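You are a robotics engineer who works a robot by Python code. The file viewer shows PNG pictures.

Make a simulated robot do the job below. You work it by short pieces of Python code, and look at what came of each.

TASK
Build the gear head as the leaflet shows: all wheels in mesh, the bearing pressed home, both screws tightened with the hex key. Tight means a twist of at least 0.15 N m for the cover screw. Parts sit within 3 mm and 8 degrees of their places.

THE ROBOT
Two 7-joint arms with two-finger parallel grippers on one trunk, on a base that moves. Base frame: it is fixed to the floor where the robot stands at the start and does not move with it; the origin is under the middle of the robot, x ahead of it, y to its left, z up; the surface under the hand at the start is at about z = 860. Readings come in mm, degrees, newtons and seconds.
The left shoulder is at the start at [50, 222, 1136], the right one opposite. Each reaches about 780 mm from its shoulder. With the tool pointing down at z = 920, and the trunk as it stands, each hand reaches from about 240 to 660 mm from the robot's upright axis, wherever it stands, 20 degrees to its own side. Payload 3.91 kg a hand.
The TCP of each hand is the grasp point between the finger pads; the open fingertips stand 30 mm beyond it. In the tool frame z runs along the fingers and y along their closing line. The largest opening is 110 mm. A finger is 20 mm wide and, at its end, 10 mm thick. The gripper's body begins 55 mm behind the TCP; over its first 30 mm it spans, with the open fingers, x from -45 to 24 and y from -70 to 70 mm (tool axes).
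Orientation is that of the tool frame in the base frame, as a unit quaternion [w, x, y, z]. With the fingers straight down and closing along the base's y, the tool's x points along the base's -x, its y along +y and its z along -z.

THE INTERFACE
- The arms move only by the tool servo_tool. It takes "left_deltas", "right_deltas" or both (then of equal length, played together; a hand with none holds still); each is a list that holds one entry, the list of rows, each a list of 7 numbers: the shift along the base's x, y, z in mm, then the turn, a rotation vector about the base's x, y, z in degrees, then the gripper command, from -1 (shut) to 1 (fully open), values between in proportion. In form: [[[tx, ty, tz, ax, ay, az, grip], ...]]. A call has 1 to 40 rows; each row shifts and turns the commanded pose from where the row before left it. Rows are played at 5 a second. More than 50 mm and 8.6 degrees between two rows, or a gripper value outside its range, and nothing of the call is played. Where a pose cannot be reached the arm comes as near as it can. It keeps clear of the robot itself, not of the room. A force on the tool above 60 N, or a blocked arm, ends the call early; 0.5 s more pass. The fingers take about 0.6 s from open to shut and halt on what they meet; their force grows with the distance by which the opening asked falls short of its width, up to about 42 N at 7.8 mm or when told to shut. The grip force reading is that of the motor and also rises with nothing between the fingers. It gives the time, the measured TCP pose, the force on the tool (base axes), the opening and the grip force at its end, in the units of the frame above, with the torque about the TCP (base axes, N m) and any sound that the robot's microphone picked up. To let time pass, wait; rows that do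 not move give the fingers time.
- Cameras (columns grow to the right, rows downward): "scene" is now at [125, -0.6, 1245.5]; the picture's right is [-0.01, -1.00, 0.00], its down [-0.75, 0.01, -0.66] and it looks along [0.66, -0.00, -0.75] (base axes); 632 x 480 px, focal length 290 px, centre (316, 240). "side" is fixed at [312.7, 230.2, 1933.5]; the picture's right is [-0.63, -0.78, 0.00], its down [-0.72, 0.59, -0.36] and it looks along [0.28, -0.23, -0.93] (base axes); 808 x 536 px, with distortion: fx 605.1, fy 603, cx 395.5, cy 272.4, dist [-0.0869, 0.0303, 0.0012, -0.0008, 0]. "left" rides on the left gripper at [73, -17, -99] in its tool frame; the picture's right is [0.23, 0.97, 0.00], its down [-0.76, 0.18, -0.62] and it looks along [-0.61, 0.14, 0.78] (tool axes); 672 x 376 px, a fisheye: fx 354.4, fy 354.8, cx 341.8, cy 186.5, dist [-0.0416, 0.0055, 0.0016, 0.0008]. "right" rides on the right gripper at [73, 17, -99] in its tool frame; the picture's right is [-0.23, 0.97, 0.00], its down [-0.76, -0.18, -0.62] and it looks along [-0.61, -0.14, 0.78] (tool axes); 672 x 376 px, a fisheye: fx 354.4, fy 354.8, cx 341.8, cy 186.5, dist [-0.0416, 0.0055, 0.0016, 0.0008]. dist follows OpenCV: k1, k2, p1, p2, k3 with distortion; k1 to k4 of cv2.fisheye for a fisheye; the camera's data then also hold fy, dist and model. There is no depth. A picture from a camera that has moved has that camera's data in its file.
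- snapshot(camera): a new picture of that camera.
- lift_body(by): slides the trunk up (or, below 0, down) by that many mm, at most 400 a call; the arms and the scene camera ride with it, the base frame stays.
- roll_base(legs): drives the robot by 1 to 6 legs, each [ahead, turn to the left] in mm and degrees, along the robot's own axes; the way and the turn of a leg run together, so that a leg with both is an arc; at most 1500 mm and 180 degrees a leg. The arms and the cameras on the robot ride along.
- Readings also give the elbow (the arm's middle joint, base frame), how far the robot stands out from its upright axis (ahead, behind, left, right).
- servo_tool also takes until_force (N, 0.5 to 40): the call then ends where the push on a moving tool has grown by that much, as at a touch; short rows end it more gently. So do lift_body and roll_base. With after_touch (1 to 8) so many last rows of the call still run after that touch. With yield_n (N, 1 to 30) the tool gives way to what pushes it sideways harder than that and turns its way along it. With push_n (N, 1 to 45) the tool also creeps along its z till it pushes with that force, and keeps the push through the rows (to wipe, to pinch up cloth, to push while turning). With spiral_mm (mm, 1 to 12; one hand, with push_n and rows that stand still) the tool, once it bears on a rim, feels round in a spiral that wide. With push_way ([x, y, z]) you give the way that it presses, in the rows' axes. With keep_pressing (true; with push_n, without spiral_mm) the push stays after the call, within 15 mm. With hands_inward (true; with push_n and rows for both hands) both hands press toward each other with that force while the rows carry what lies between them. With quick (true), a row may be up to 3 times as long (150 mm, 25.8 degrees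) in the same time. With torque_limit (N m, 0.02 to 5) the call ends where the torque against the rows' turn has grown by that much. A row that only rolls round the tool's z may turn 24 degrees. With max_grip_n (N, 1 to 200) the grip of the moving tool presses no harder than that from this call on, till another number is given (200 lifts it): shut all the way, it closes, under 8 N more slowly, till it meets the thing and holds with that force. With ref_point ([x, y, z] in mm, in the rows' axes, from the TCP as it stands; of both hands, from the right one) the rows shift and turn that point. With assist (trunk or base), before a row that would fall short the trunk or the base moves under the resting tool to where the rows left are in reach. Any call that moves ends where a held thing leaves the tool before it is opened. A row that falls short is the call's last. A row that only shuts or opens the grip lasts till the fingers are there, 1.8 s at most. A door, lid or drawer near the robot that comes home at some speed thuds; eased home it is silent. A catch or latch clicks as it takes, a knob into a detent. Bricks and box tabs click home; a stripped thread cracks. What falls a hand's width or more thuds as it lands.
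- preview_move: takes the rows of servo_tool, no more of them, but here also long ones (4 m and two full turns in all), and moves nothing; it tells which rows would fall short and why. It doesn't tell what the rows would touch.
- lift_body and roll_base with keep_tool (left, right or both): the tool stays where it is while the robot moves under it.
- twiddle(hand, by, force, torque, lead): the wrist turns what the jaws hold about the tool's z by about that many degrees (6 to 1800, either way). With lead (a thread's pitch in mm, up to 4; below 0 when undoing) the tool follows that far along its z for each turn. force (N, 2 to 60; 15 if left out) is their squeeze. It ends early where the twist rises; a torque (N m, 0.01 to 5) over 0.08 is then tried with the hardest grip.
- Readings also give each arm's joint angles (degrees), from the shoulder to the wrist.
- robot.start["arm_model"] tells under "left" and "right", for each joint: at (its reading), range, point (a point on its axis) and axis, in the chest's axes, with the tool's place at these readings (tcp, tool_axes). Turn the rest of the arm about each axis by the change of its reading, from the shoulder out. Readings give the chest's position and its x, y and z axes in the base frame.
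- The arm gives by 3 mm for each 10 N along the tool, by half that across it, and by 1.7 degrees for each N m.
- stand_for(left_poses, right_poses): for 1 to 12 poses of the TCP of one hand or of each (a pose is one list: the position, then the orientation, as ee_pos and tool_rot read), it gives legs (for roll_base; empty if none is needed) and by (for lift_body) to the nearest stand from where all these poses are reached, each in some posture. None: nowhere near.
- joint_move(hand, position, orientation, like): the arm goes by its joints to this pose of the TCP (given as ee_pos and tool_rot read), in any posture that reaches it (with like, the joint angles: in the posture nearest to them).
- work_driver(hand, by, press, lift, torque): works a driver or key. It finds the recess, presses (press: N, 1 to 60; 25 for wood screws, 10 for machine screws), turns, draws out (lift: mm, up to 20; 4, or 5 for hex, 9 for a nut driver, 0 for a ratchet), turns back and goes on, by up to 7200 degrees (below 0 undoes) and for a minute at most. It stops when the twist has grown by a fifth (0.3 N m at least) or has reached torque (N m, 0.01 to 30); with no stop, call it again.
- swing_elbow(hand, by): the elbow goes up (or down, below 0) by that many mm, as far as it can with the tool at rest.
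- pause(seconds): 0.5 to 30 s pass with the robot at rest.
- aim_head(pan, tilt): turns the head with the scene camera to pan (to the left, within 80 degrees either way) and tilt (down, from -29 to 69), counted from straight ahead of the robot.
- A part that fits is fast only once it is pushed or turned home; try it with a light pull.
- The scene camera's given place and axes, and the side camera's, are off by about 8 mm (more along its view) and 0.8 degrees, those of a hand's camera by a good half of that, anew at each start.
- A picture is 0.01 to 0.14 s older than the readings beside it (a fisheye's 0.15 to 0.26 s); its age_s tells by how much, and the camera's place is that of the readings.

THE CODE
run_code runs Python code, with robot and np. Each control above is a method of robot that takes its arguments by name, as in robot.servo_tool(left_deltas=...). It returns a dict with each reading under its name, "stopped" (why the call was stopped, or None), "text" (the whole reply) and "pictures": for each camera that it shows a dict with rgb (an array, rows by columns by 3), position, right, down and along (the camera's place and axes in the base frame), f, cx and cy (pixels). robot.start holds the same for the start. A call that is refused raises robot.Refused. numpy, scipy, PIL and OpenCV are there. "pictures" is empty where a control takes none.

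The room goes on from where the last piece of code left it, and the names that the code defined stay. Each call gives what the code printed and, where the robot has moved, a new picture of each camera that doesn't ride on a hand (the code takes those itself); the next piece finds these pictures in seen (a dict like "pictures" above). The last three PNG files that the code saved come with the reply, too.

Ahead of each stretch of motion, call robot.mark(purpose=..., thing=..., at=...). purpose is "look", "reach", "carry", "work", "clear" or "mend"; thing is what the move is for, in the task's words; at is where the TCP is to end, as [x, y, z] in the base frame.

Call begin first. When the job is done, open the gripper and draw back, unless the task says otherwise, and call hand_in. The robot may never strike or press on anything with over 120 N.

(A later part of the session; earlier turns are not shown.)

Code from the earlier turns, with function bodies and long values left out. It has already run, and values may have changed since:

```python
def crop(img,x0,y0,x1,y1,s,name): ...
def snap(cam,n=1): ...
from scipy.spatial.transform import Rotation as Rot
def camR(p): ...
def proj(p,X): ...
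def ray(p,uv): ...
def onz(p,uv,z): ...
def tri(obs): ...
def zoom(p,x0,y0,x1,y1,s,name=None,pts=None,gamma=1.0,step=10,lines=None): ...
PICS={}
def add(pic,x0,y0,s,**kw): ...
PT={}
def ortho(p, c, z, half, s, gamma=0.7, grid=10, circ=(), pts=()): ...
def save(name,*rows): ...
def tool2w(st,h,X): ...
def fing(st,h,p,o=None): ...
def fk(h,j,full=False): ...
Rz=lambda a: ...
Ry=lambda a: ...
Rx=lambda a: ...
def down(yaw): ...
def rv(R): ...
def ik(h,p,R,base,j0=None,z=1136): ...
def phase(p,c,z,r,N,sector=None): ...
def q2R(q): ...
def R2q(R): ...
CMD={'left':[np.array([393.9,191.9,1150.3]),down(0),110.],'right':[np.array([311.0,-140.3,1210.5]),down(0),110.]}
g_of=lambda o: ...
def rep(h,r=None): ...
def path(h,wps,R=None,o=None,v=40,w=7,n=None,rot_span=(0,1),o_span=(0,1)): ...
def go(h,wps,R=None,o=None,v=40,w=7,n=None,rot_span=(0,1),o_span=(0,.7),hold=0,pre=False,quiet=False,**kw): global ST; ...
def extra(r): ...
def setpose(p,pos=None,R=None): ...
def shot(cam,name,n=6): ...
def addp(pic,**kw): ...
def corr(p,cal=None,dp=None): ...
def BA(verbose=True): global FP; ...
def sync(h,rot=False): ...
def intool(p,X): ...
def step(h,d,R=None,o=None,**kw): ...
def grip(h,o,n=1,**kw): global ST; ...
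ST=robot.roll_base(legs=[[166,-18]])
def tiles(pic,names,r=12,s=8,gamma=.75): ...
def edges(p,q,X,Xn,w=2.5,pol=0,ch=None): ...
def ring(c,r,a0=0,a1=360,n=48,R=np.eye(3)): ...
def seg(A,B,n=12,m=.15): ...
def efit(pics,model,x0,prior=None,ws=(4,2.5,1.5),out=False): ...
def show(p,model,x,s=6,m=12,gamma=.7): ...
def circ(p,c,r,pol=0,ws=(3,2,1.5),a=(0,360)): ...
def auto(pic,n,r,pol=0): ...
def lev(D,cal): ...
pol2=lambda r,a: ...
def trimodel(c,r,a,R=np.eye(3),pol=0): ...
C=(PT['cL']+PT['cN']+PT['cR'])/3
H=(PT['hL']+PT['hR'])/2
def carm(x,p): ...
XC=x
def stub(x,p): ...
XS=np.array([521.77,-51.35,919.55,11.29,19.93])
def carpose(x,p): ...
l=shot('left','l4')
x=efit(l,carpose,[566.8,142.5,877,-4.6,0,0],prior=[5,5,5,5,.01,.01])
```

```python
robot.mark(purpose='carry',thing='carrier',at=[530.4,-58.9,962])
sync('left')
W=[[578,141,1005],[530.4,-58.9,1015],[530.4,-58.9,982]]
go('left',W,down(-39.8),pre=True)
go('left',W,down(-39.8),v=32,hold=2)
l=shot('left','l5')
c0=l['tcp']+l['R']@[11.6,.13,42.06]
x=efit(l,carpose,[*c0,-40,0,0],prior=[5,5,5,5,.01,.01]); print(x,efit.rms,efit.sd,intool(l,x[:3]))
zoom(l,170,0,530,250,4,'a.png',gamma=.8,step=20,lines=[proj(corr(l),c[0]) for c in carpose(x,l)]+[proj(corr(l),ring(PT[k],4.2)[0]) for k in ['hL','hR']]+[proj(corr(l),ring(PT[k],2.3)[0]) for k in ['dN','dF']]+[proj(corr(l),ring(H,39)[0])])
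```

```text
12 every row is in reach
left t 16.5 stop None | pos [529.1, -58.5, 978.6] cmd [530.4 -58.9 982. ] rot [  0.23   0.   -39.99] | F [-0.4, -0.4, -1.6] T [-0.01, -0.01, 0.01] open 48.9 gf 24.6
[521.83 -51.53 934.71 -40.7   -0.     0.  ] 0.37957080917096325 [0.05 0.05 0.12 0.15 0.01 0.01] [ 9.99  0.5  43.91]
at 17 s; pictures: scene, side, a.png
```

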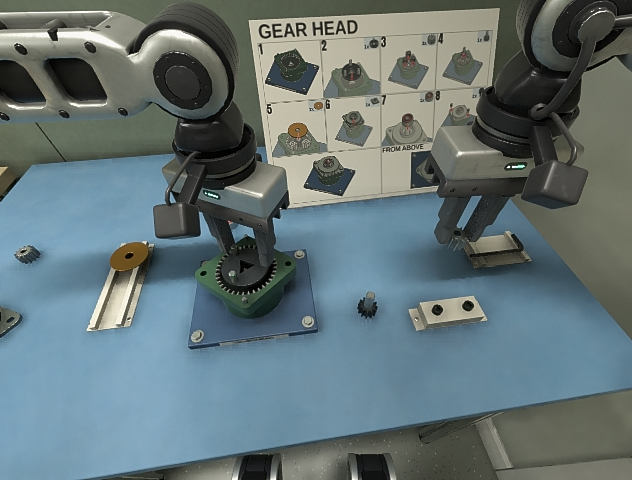

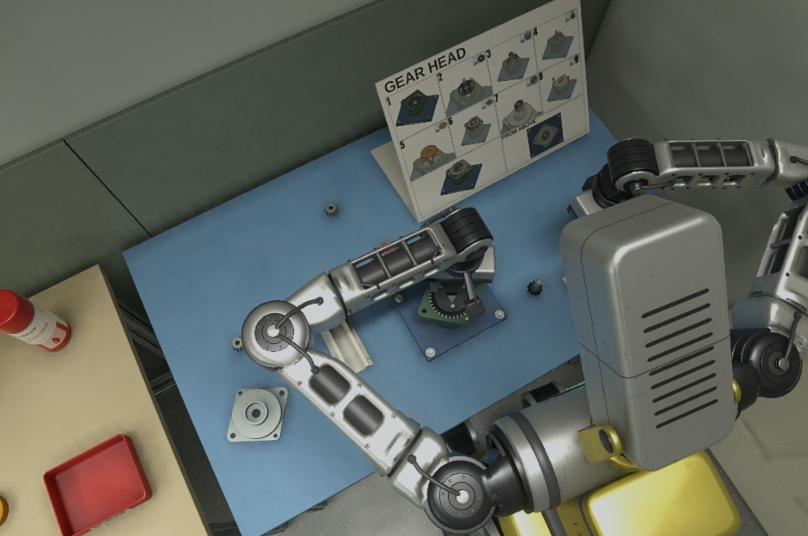

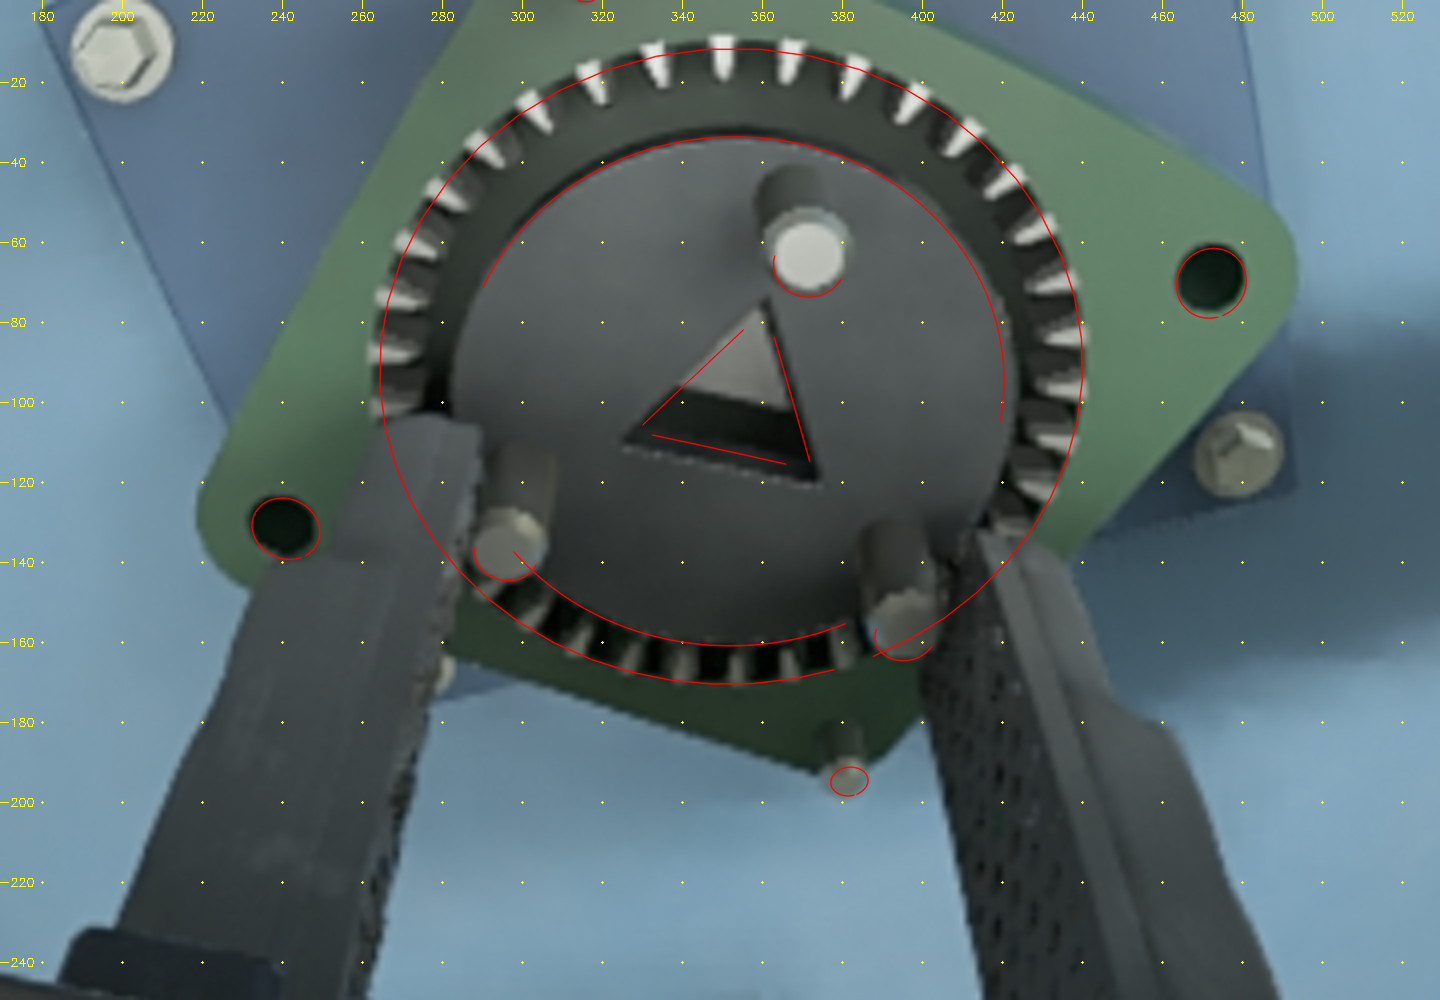

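```python
HY=-10.1
def fmask(p,X,m=2.5):
    # True where X is hidden by a finger
    q=corr(p); o=p['st'][p['cam']+'_opening']/2
    a=(q['position']-p['tcp'])@p['R']; B=(np.asarray(X).reshape(-1,3)-p['tcp'])@p['R']
    t=np.linspace(.3,1,120)[None,:,None]; P=a+t*(B[:,None]-a)
    th=np.where(P[...,2]>8,10.5,17)
    hit=(np.abs(P[...,0])<10+m)&(np.abs(P[...,1])>o-m+1)&(np.abs(P[...,1])<o+th+m)&(P[...,2]<30+m)
    hit|=(np.abs(P[...,0])<24)&(P[...,2]<-38)
    return hit.any(1)
def cmask(p,X,cyls,m=1.5):
    q=corr(p); a=q['position']; B=np.asarray(X).reshape(-1,3)
    t=np.linspace(.5,.995,150)[None,:,None]; P=a+t*(B[:,None]-a); hit=np.zeros(P.shape[:2],bool)
    for c,r,z0,z1 in cyls: hit|=(np.hypot(P[...,0]-c[0],P[...,1]-c[1])<r+m)&(P[...,2]>z0)&(P[...,2]<z1)
    return hit.any(1)
def house(x,p=None):
    c=np.array(x[:3]); R=Rz(x[3]); L=[ring(c+R@[0,s*54.87,0],x[4],n=24)+(-1,) for s in (1,-1)]
    A=[];B=[]
    for k in range(36):
        Rk=Rz(x[3]+5+10*k)
        A.append(seg(c+Rk@[35,-x[5]+.3,0],c+Rk@[39,-x[5]-.3,0],3,.1)); A.append(seg(c+Rk@[39,x[5]+.3,0],c+Rk@[35,x[5]-.3,0],3,.1))
    L.append((np.vstack([a[0] for a in A]),np.vstack([a[1] for a in A]),1))
    return L
def masked(model,x0,p,cyls=(),extra=None):
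    M=[~(fmask(p,c[0])|cmask(p,c[0],cyls)) for c in model(x0,p)]
    if extra: M=[m&extra(c[0],i) for i,(m,c) in enumerate(zip(M,model(x0,p)))]
    return lambda x,p:[(c[0][m],c[1][m])+tuple(c[2:]) for c,m in zip(model(x,p),M) if m.sum()>1]
def fithouse(p,cyls=(),zs=3):
    x0=[*H,HY,4.2,.95]; cp=corr(p)['position']; d=(cp-H)[:2]; d/=np.linalg.norm(d)
    m=masked(house,x0,p,cyls,lambda X,i:np.ones(len(X),bool) if i<2 else ((X-H)[:,:2]@d>12))
    x=efit(p,m,x0,prior=[3,3,zs,1,.1,.1],ws=(3,2,1.5)); print('house',x,'d',x[:3]-H,'rms %.2f'%efit.rms,efit.sd[:4]); fithouse.m=m
    return x
l=PICS['l5']; c0=l['tcp']+l['R']@[11.6,.13,42.06]
xh=fithouse(l,[(c0,30,c0[2]-4,c0[2])]); print('carrier',c0,'err',xh[:2]-c0[:2],l['given']-l['position'])
zoom(l,210,0,500,200,5,'a.png',gamma=.8,step=20,pts=np.vstack([proj(corr(l),c[0]) for c in fithouse.m(xh,l)]))
for k in ['l2','l3','l4','l5']:
    s=PICS[k]['st']; a,b=fk('left',s['left_joint angles']); print(Rz(-17.75)@a+[164.3,-26.5,1136],s['left_ee_pos'],s['chest position'],s['trunk travel left (down, up)'],PICS[k]['given']-PICS[k]['position'])
```

```text
house [521.   -51.31 930.55  -9.95   4.1    0.75] d [-0.52  0.07  0.14] rms 0.14 [0.1  0.03 0.18 0.06]
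carrier [520.35 -50.79 936.56] err [ 0.65 -0.52] [ 0.49  1.29 -1.44]
[576.6  141.16 964.54] [577.2, 141.6, 965.0] [165.5, -27.0, 1136.3] [-378.0, 105.0] [1.04 1.16 0.02]
[577.12 142.85 918.72] [578.5, 141.4, 919.4] [165.5, -26.9, 1136.3] [-378.0, 105.0] [ 0.25  1.65 -1.55]
[576.64 142.61 918.75] [578.5, 141.3, 919.5] [165.5, -27.0, 1136.3] [-378.0, 105.0] [ 0.24  1.46 -1.58]
[528.17 -58.5  979.32] [529.1, -58.5, 978.6] [166.1, -26.7, 1134.6] [-378.0, 105.0] [ 0.49  1.29 -1.44]
at 17 s; pictures: a.png
```

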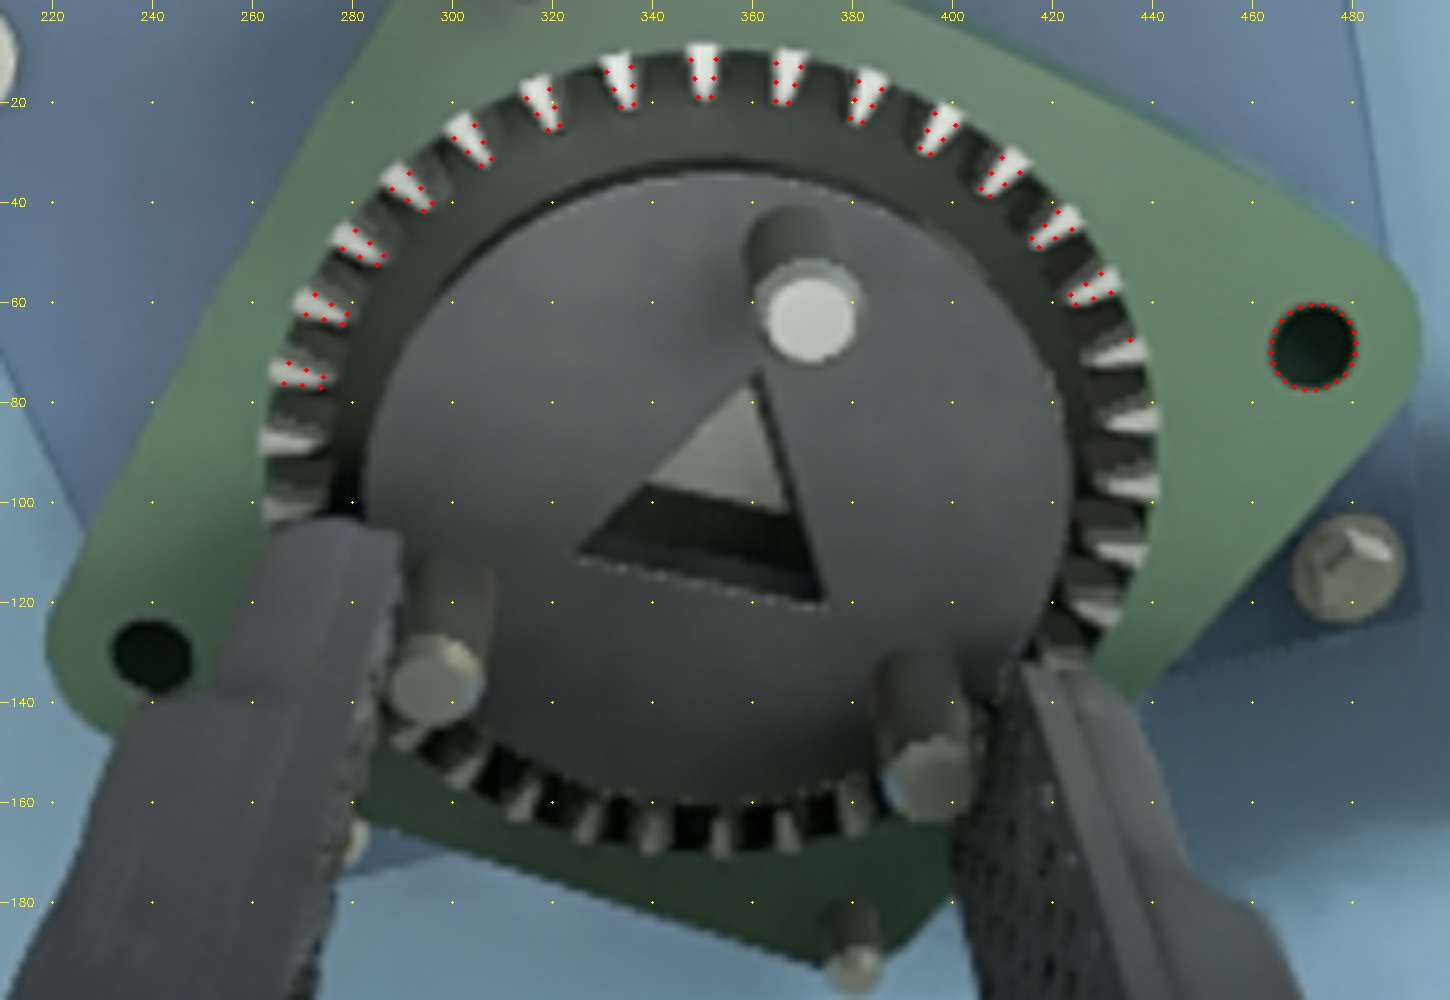

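```python
def fmask(p,X,m=1.2):
    q=corr(p); o=p['st'][p['cam']+'_opening']/2
    a=(q['position']-p['tcp'])@p['R']; B=(np.asarray(X).reshape(-1,3)-p['tcp'])@p['R']
    t=np.linspace(.3,1,160)[None,:,None]; P=a+t*(B[:,None]-a)
    th=np.where(P[...,2]>8,10,15)
    hit=(np.abs(P[...,0])<10+m)&(np.abs(P[...,1])>o-m+.3)&(np.abs(P[...,1])<o+th+m)&(P[...,2]<30+m)
    hit|=(np.abs(P[...,0])<14)&(P[...,2]<-42)
    return hit.any(1)
CMD['left'][0]=np.array([529.6,-58.6,978.5])
step('left',[.65,-.52,-11.2],v=8,hold=2)
l=shot('left','l6'); c0=l['tcp']+l['R']@[11.6,.13,42.06]
xh=fithouse(l,[(c0,30,c0[2]-4,c0[2])]); print('carrier',c0,'err',xh[:3]-c0)
zoom(l,200,0,500,210,5,'a.png',gamma=.7,step=20,pts=np.vstack([proj(corr(l),c[0]) for c in fithouse.m(xh,l)]))
```

```text
left t 17.6 stop None | pos [530.1, -58.4, 969.1] cmd [530.25 -59.12 967.3 ] rot [  0.23   0.   -39.99] | F [-1.0, 0.6, -1.5] T [-0.03, 0.0, 0.01] open 48.9 gf 24.1
house [521.72 -51.   930.43 -10.09   4.17   0.75] d [0.2  0.38 0.02] rms 0.17 [0.06 0.03 0.12 0.04]
carrier [521.35 -50.69 927.06] err [ 0.37 -0.31  3.38]
at 18 s; pictures: scene, side, a.png
```

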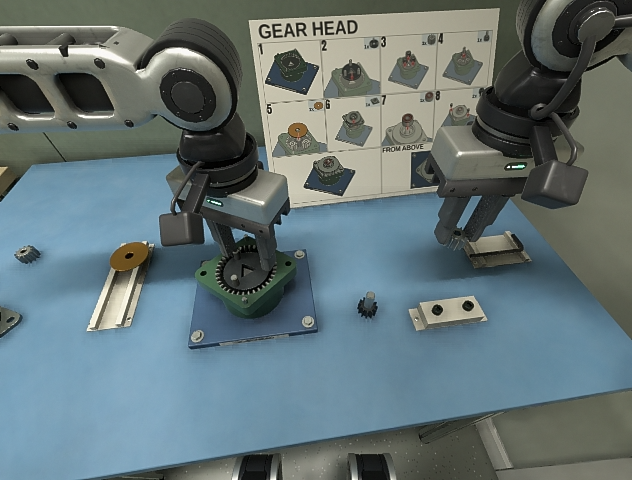

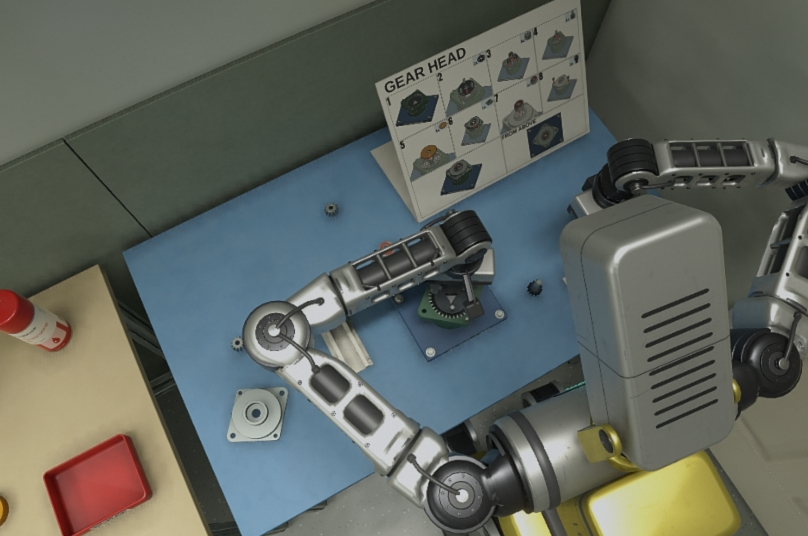

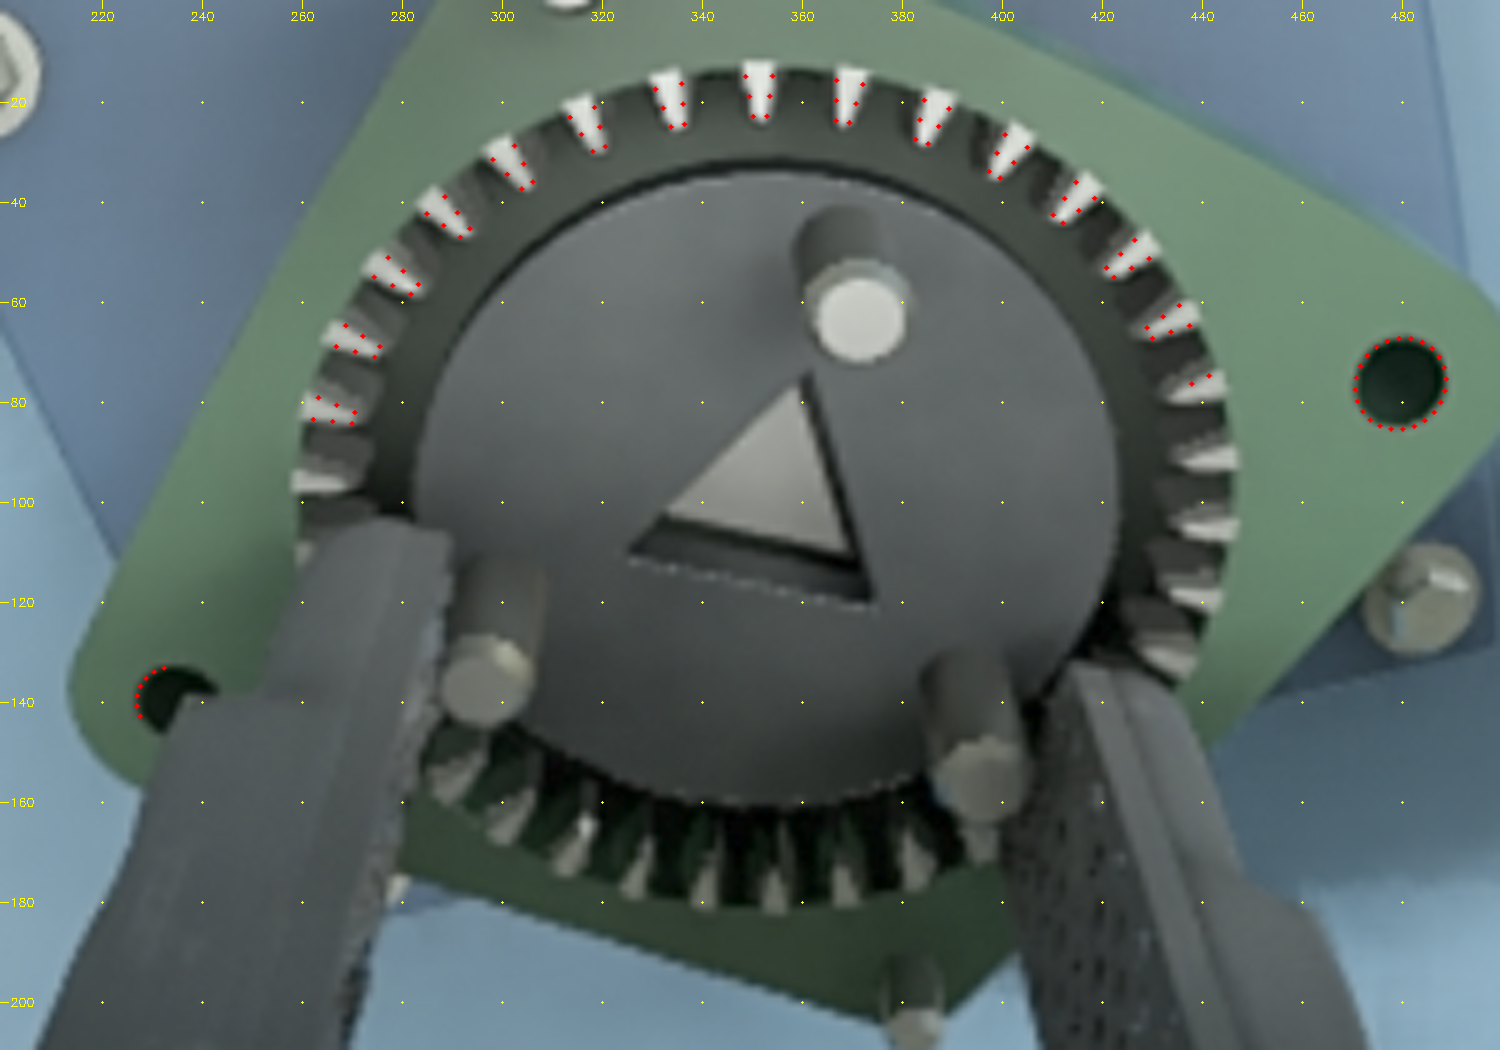

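```python
def lower(h,dz,dxy=(0,0),f=3,per=1.5,**kw):
    global ST
    n=int(np.ceil(abs(dz)/per)); g=g_of(CMD[h][2])
    rows=[[dxy[0] if i==0 else 0,dxy[1] if i==0 else 0,-dz/n,0,0,0,g] for i in range(n)]
    ST=robot.servo_tool(**{h+'_deltas':[rows]},until_force=f,**kw)
    CMD[h][0]=CMD[h][0]+[dxy[0],dxy[1],-dz]
    if ST['stopped']: CMD[h][0][2]=ST[h+'_ee_pos'][2]
    rep(h); print(extra(ST))
lower('left',9,(.37,-.31),f=3,per=1.3)
l=shot('left','l7'); c0=l['tcp']+l['R']@[11.6,.13,42.06]
xh=fithouse(l,[(c0,30,c0[2]-4,c0[2])]); print('carrier',c0,'err',xh[:3]-c0)
zoom(l,200,0,500,210,5,'a.png',gamma=.7,step=20)
```

```text
left t 19.2 stop stopped in row 6 (left hand): the force on the tool changed by as much as was asked; the commanded pose now lies on the row's line, as far along as the tool got | pos [532.0, -60.7, 967.0] cmd [530.62 -59.43 967.  ] rot [  0.23  -0.12 -39.99] | F [0.9, 0.0, -1.8] T [0.01, -0.01, 0.02] open 48.9 gf 24.1
["left joints allow a turn about the tool's z of: [230.0, -110.0]", "stopped in row 6 (left hand): the force on the tool changed by as much as was asked; the commanded pose now lies on the row's line, as far along as the tool got"]
house [522.75 -52.38 931.3  -10.05   4.17   0.76] d [ 1.23 -1.    0.89] rms 0.14 [0.06 0.03 0.11 0.04]
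carrier [523.33 -53.02 924.94] err [-0.58  0.63  6.37]
at 19 s; pictures: scene, side, a.png
```

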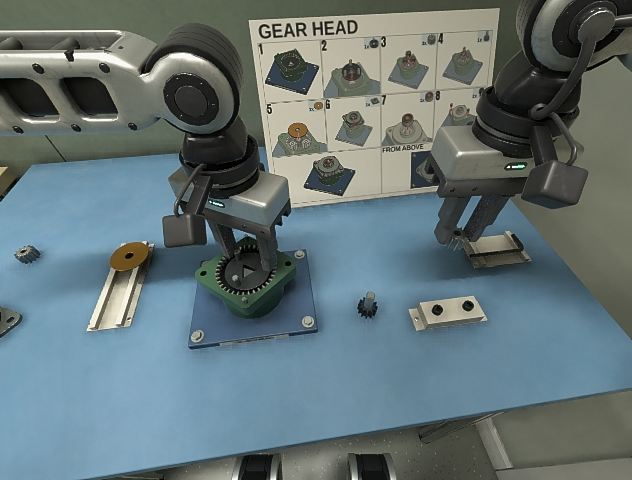

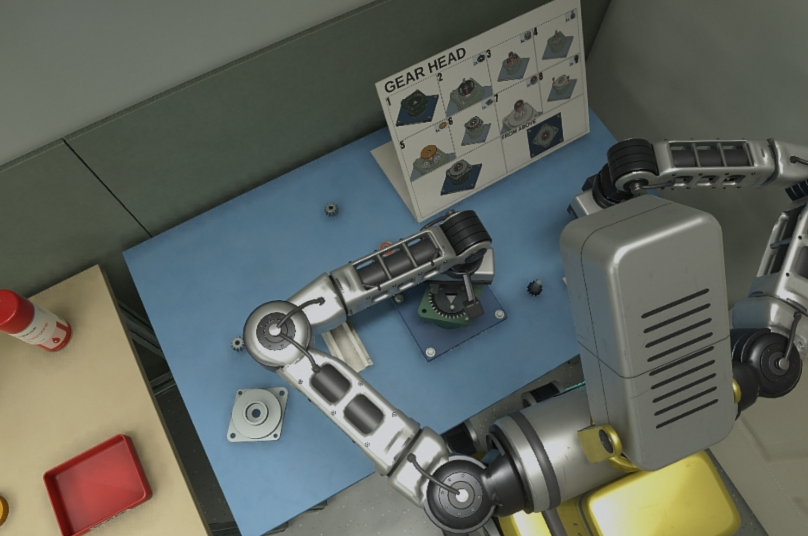

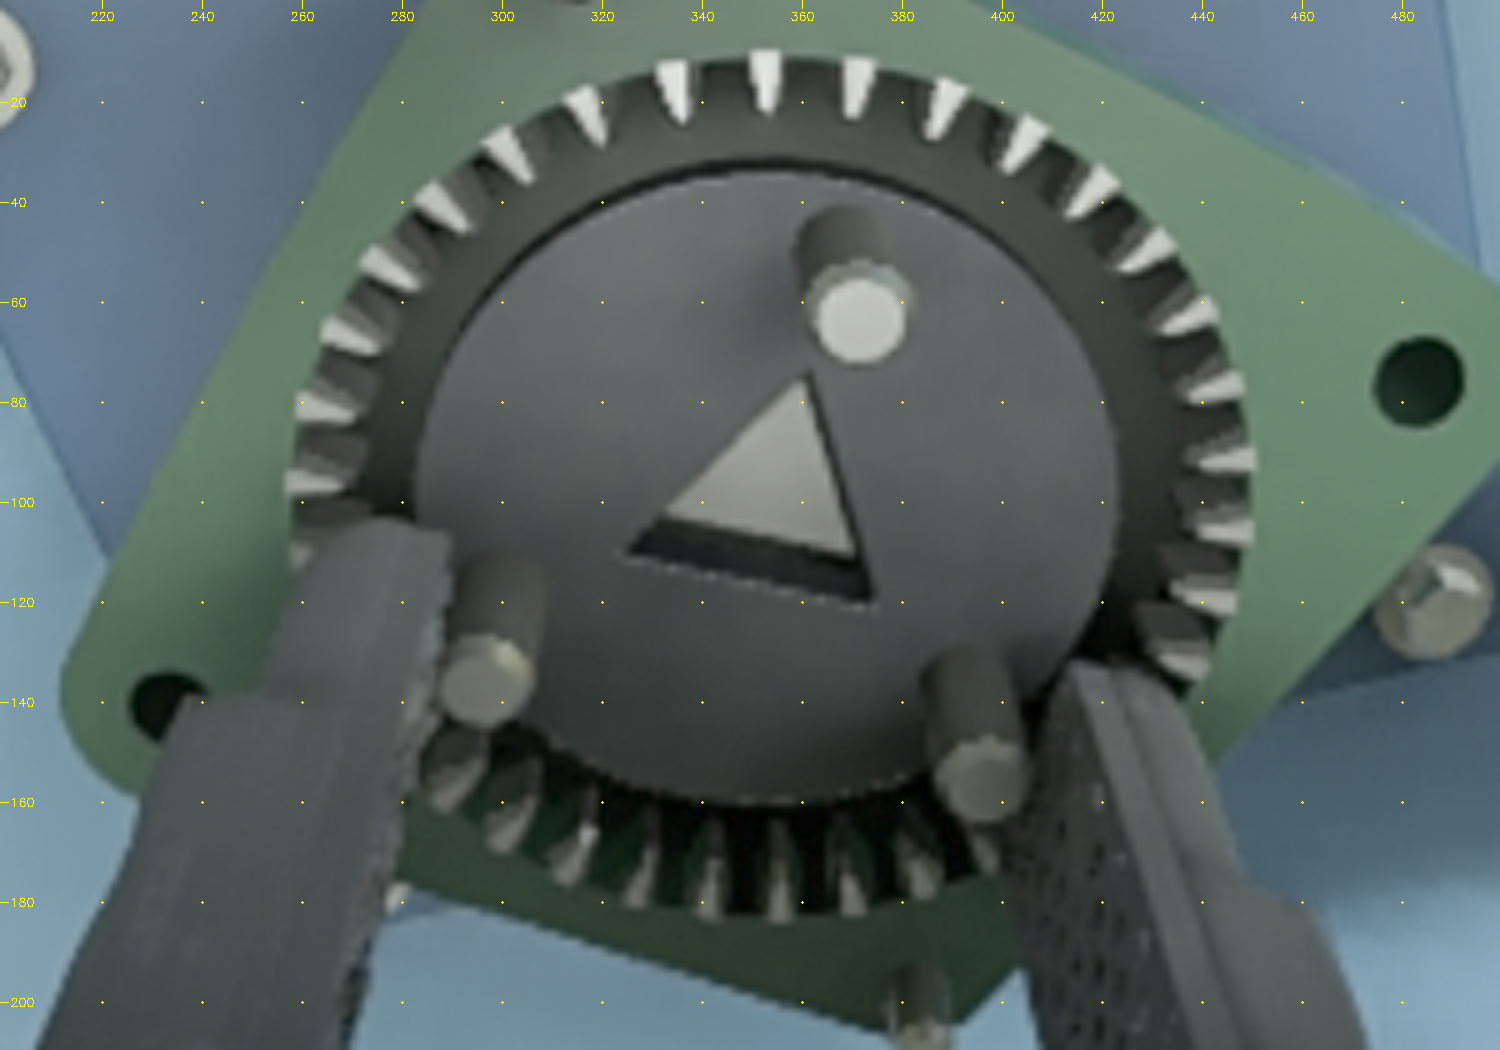

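```python
def carchk(n):
    global l,c0,xh
    l=shot('left',n); c0=l['tcp']+l['R']@[11.6,.13,42.06]
    xh=fithouse(l,[(c0,30,c0[2]-4,c0[2])]); print('carrier',c0,'err',xh[:3]-c0); return xh[:3]-c0
step('left',[-.58,.63,0],n=1,hold=1)
e=carchk('l8')
zoom(l,200,0,500,210,5,'a.png',gamma=.7,step=20)
```

```text
left t 19.7 stop None | pos [530.5, -59.5, 966.3] cmd [530.04 -58.8  967.  ] rot [  0.23  -0.12 -39.99] | F [0.1, 0.5, -2.1] T [-0.01, 0.01, 0.01] open 48.9 gf 24.0
house [521.67 -51.33 930.75 -10.08   4.17   0.74] d [0.15 0.05 0.34] rms 0.15 [0.06 0.03 0.11 0.04]
carrier [521.83 -51.82 924.24] err [-0.16  0.49  6.51]
at 20 s; pictures: scene, side, a.png
```

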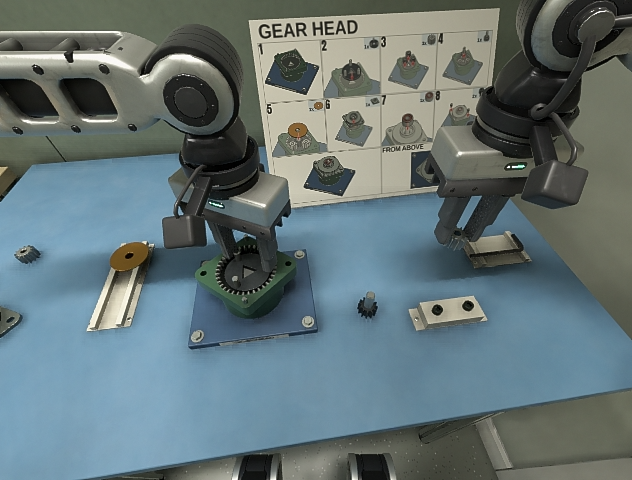

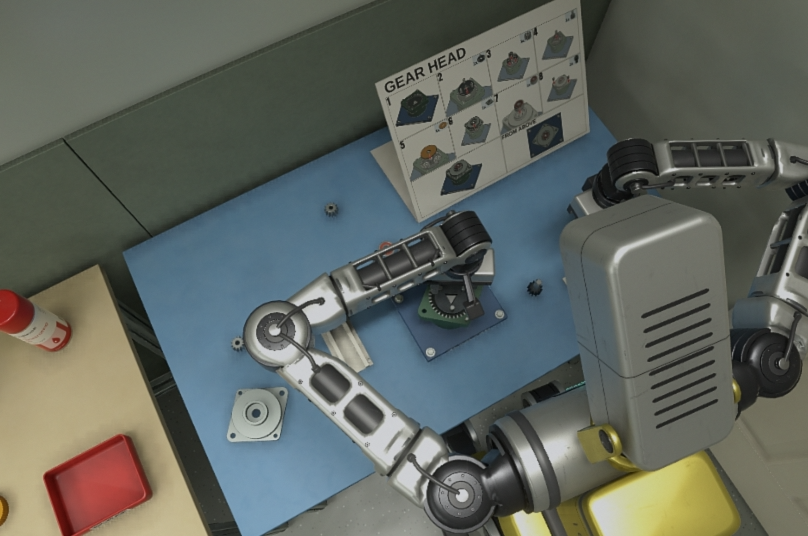

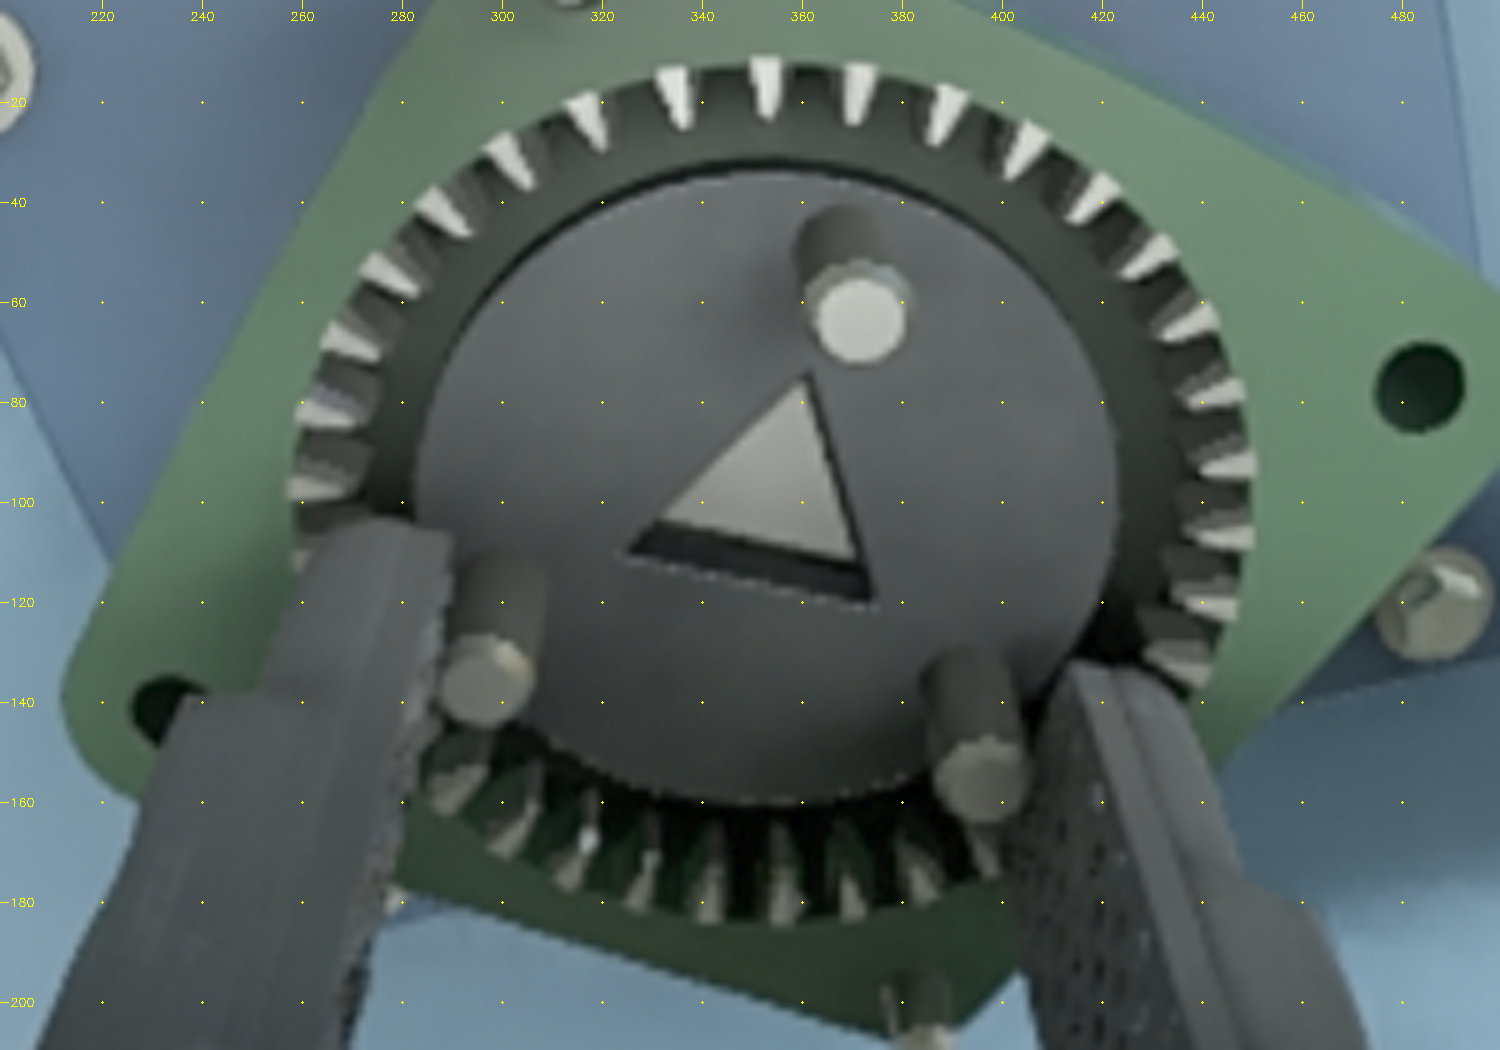

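```python
lower('left',7,(-.3,.6),f=4,per=1.0)
e=carchk('l9')
zoom(l,200,0,500,210,5,'a.png',gamma=.7,step=20)
```

```text
left t 21.7 stop stopped in row 7 (left hand): the force on the tool changed by as much as was asked; the commanded pose now lies on the row's line, as far along as the tool got | pos [528.8, -56.7, 962.5] cmd [529.74 -58.2  962.5 ] rot [  0.12   0.   -39.99] | F [0.0, 0.6, 0.3] T [-0.07, 0.01, -0.02] open 48.9 gf 24.2
["left joints allow a turn about the tool's z of: [230.0, -110.0]", "stopped in row 7 (left hand): the force on the tool changed by as much as was asked; the commanded pose now lies on the row's line, as far along as the tool got"]
house [520.5  -49.31 931.09 -10.05   4.17   0.73] d [-1.02  2.07  0.68] rms 0.16 [0.08 0.03 0.13 0.05]
carrier [520.02 -49.07 920.45] err [ 0.48 -0.25 10.64]
at 22 s; pictures: scene, side, a.png
```

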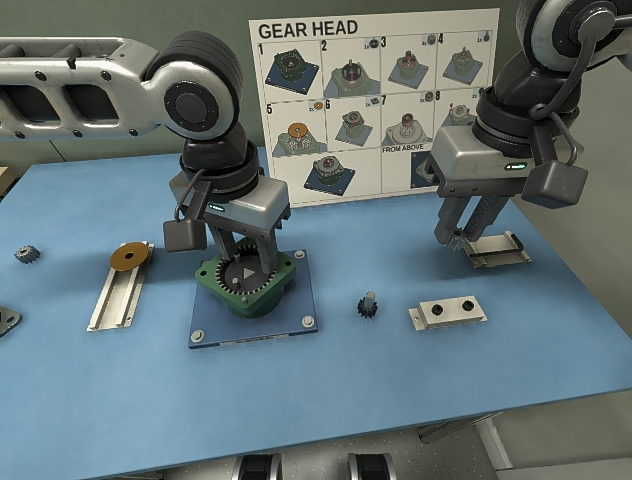

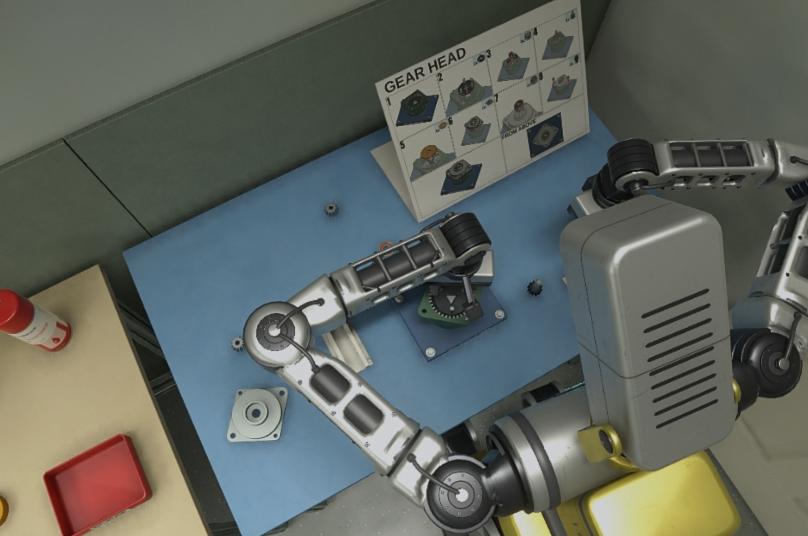

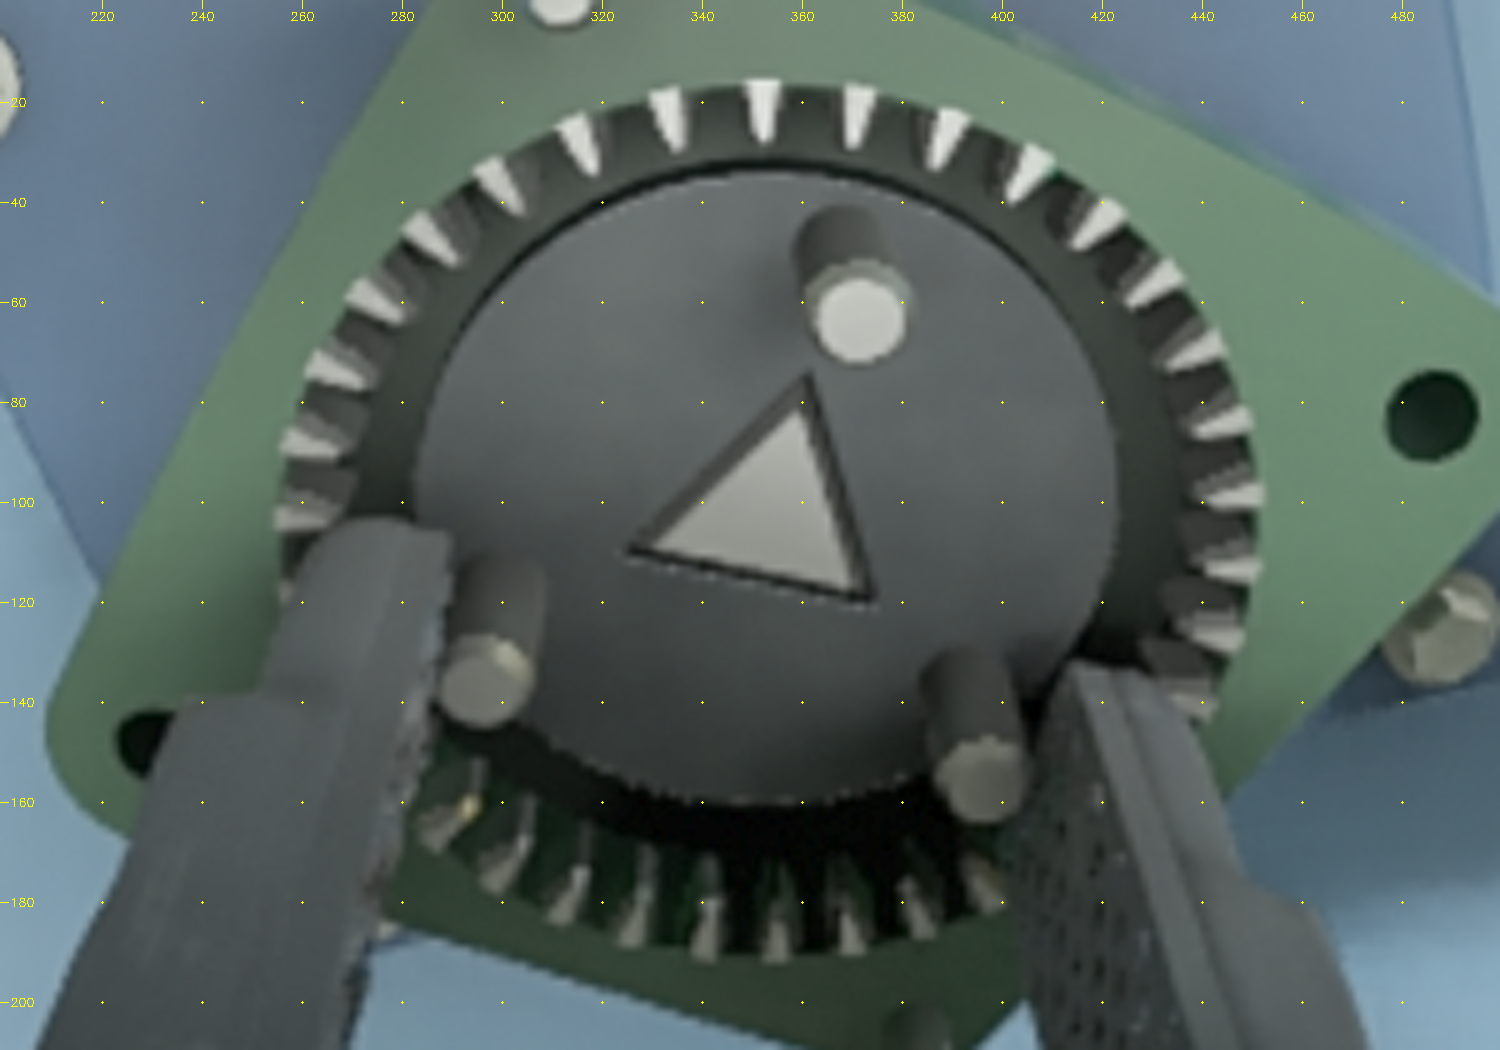

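```python
for n in ['pL','pF']: print(n,[phase(PICS[k],PT[n],PT[n][2],[10.5,11.5,12.5],12) for k in ['side0','scene2','l1']])
def phase2(p,c,z):
    d=corr(p)['position'][:2]-c[:2]; return phase(p,c,z,[10.3,11,11.7],12,(np.degrees(np.arctan2(d[1],d[0])),110))
for n in ['pL','pF']: print(n,[phase2(PICS[k],PT[n],PT[n][2]) for k in ['side0','scene2','l1']])
save('a.png',*[[ortho(PICS[k],PT[n],PT[n][2],22,9,circ=[(*PT[n][:2],13.5)]) for k in ['side0','scene2','l1']] for n in ['pL','pF']])
robot.mark(purpose='clear',thing='carrier',at=[530,-58.7,1010])
grip('left',57,1)
CMD['left'][0]=np.array([530,-58.7,961.5])
robot.mark(purpose='reach',thing='planet wheel',at=[707.5,289.1,900])
W=[[530,-58.7,1010],[707.5,289.1,985],[707.5,289.1,920]]
go('left',W,down(0),42,pre=True,rot_span=(.2,.9))
go('left',W,down(0),42,v=42,rot_span=(.2,.9),o_span=(.3,.7),hold=2)
l=shot('left','l10'); sc=shot('scene','scene3'); si=shot('side','side3')
save('b.png',[ortho(l,PT['pL'],PT['pL'][2],22,14,circ=[(*PT['pL'][:2],13.5)]),ortho(sc,H,937.3,44,7),ortho(si,H,937.3,44,7)])
```

```text
pL [(np.float64(14.14), np.float64(6.4)), (np.float64(-12.14), np.float64(2.5)), (np.float64(12.32), np.float64(5.6))]
pF [(np.float64(-1.13), np.float64(2.0)), (np.float64(14.49), np.float64(0.5)), (np.float64(2.12), np.float64(1.8))]
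pL [(np.float64(13.92), np.float64(10.6)), (np.float64(14.71), np.float64(7.0)), (np.float64(11.5), np.float64(10.9))]
pF [(np.float64(-1.6), np.float64(4.4)), (np.float64(-5.64), np.float64(3.6)), (np.float64(-3.13), np.float64(1.8))]
left t 22.3 stop None | pos [530.6, -57.2, 962.0] cmd [529.74 -58.2  962.5 ] rot [  0.12   0.   -39.99] | F [0.0, 0.4, -0.1] T [-0.01, 0.03, 0.01] open 56.8 gf 0.0
['left_mean force: [-0.04, -0.04, 0.12]', 'right_mean force: [0.0, -0.01, -0.33]', "left joints allow a turn about the tool's z of: [230.0, -110.0]"]
18 every row is in reach
left t 26.2 stop None | pos [706.3, 290.7, 921.4] cmd [707.5 289.1 920. ] rot [ 0.23 -0.11 -0.34] | F [0.0, -0.1, 0.4] T [0.0, 0.0, 0.0] open 41.8 gf 0.0
at 26 s; pictures: scene, side, a.png, b.png
```

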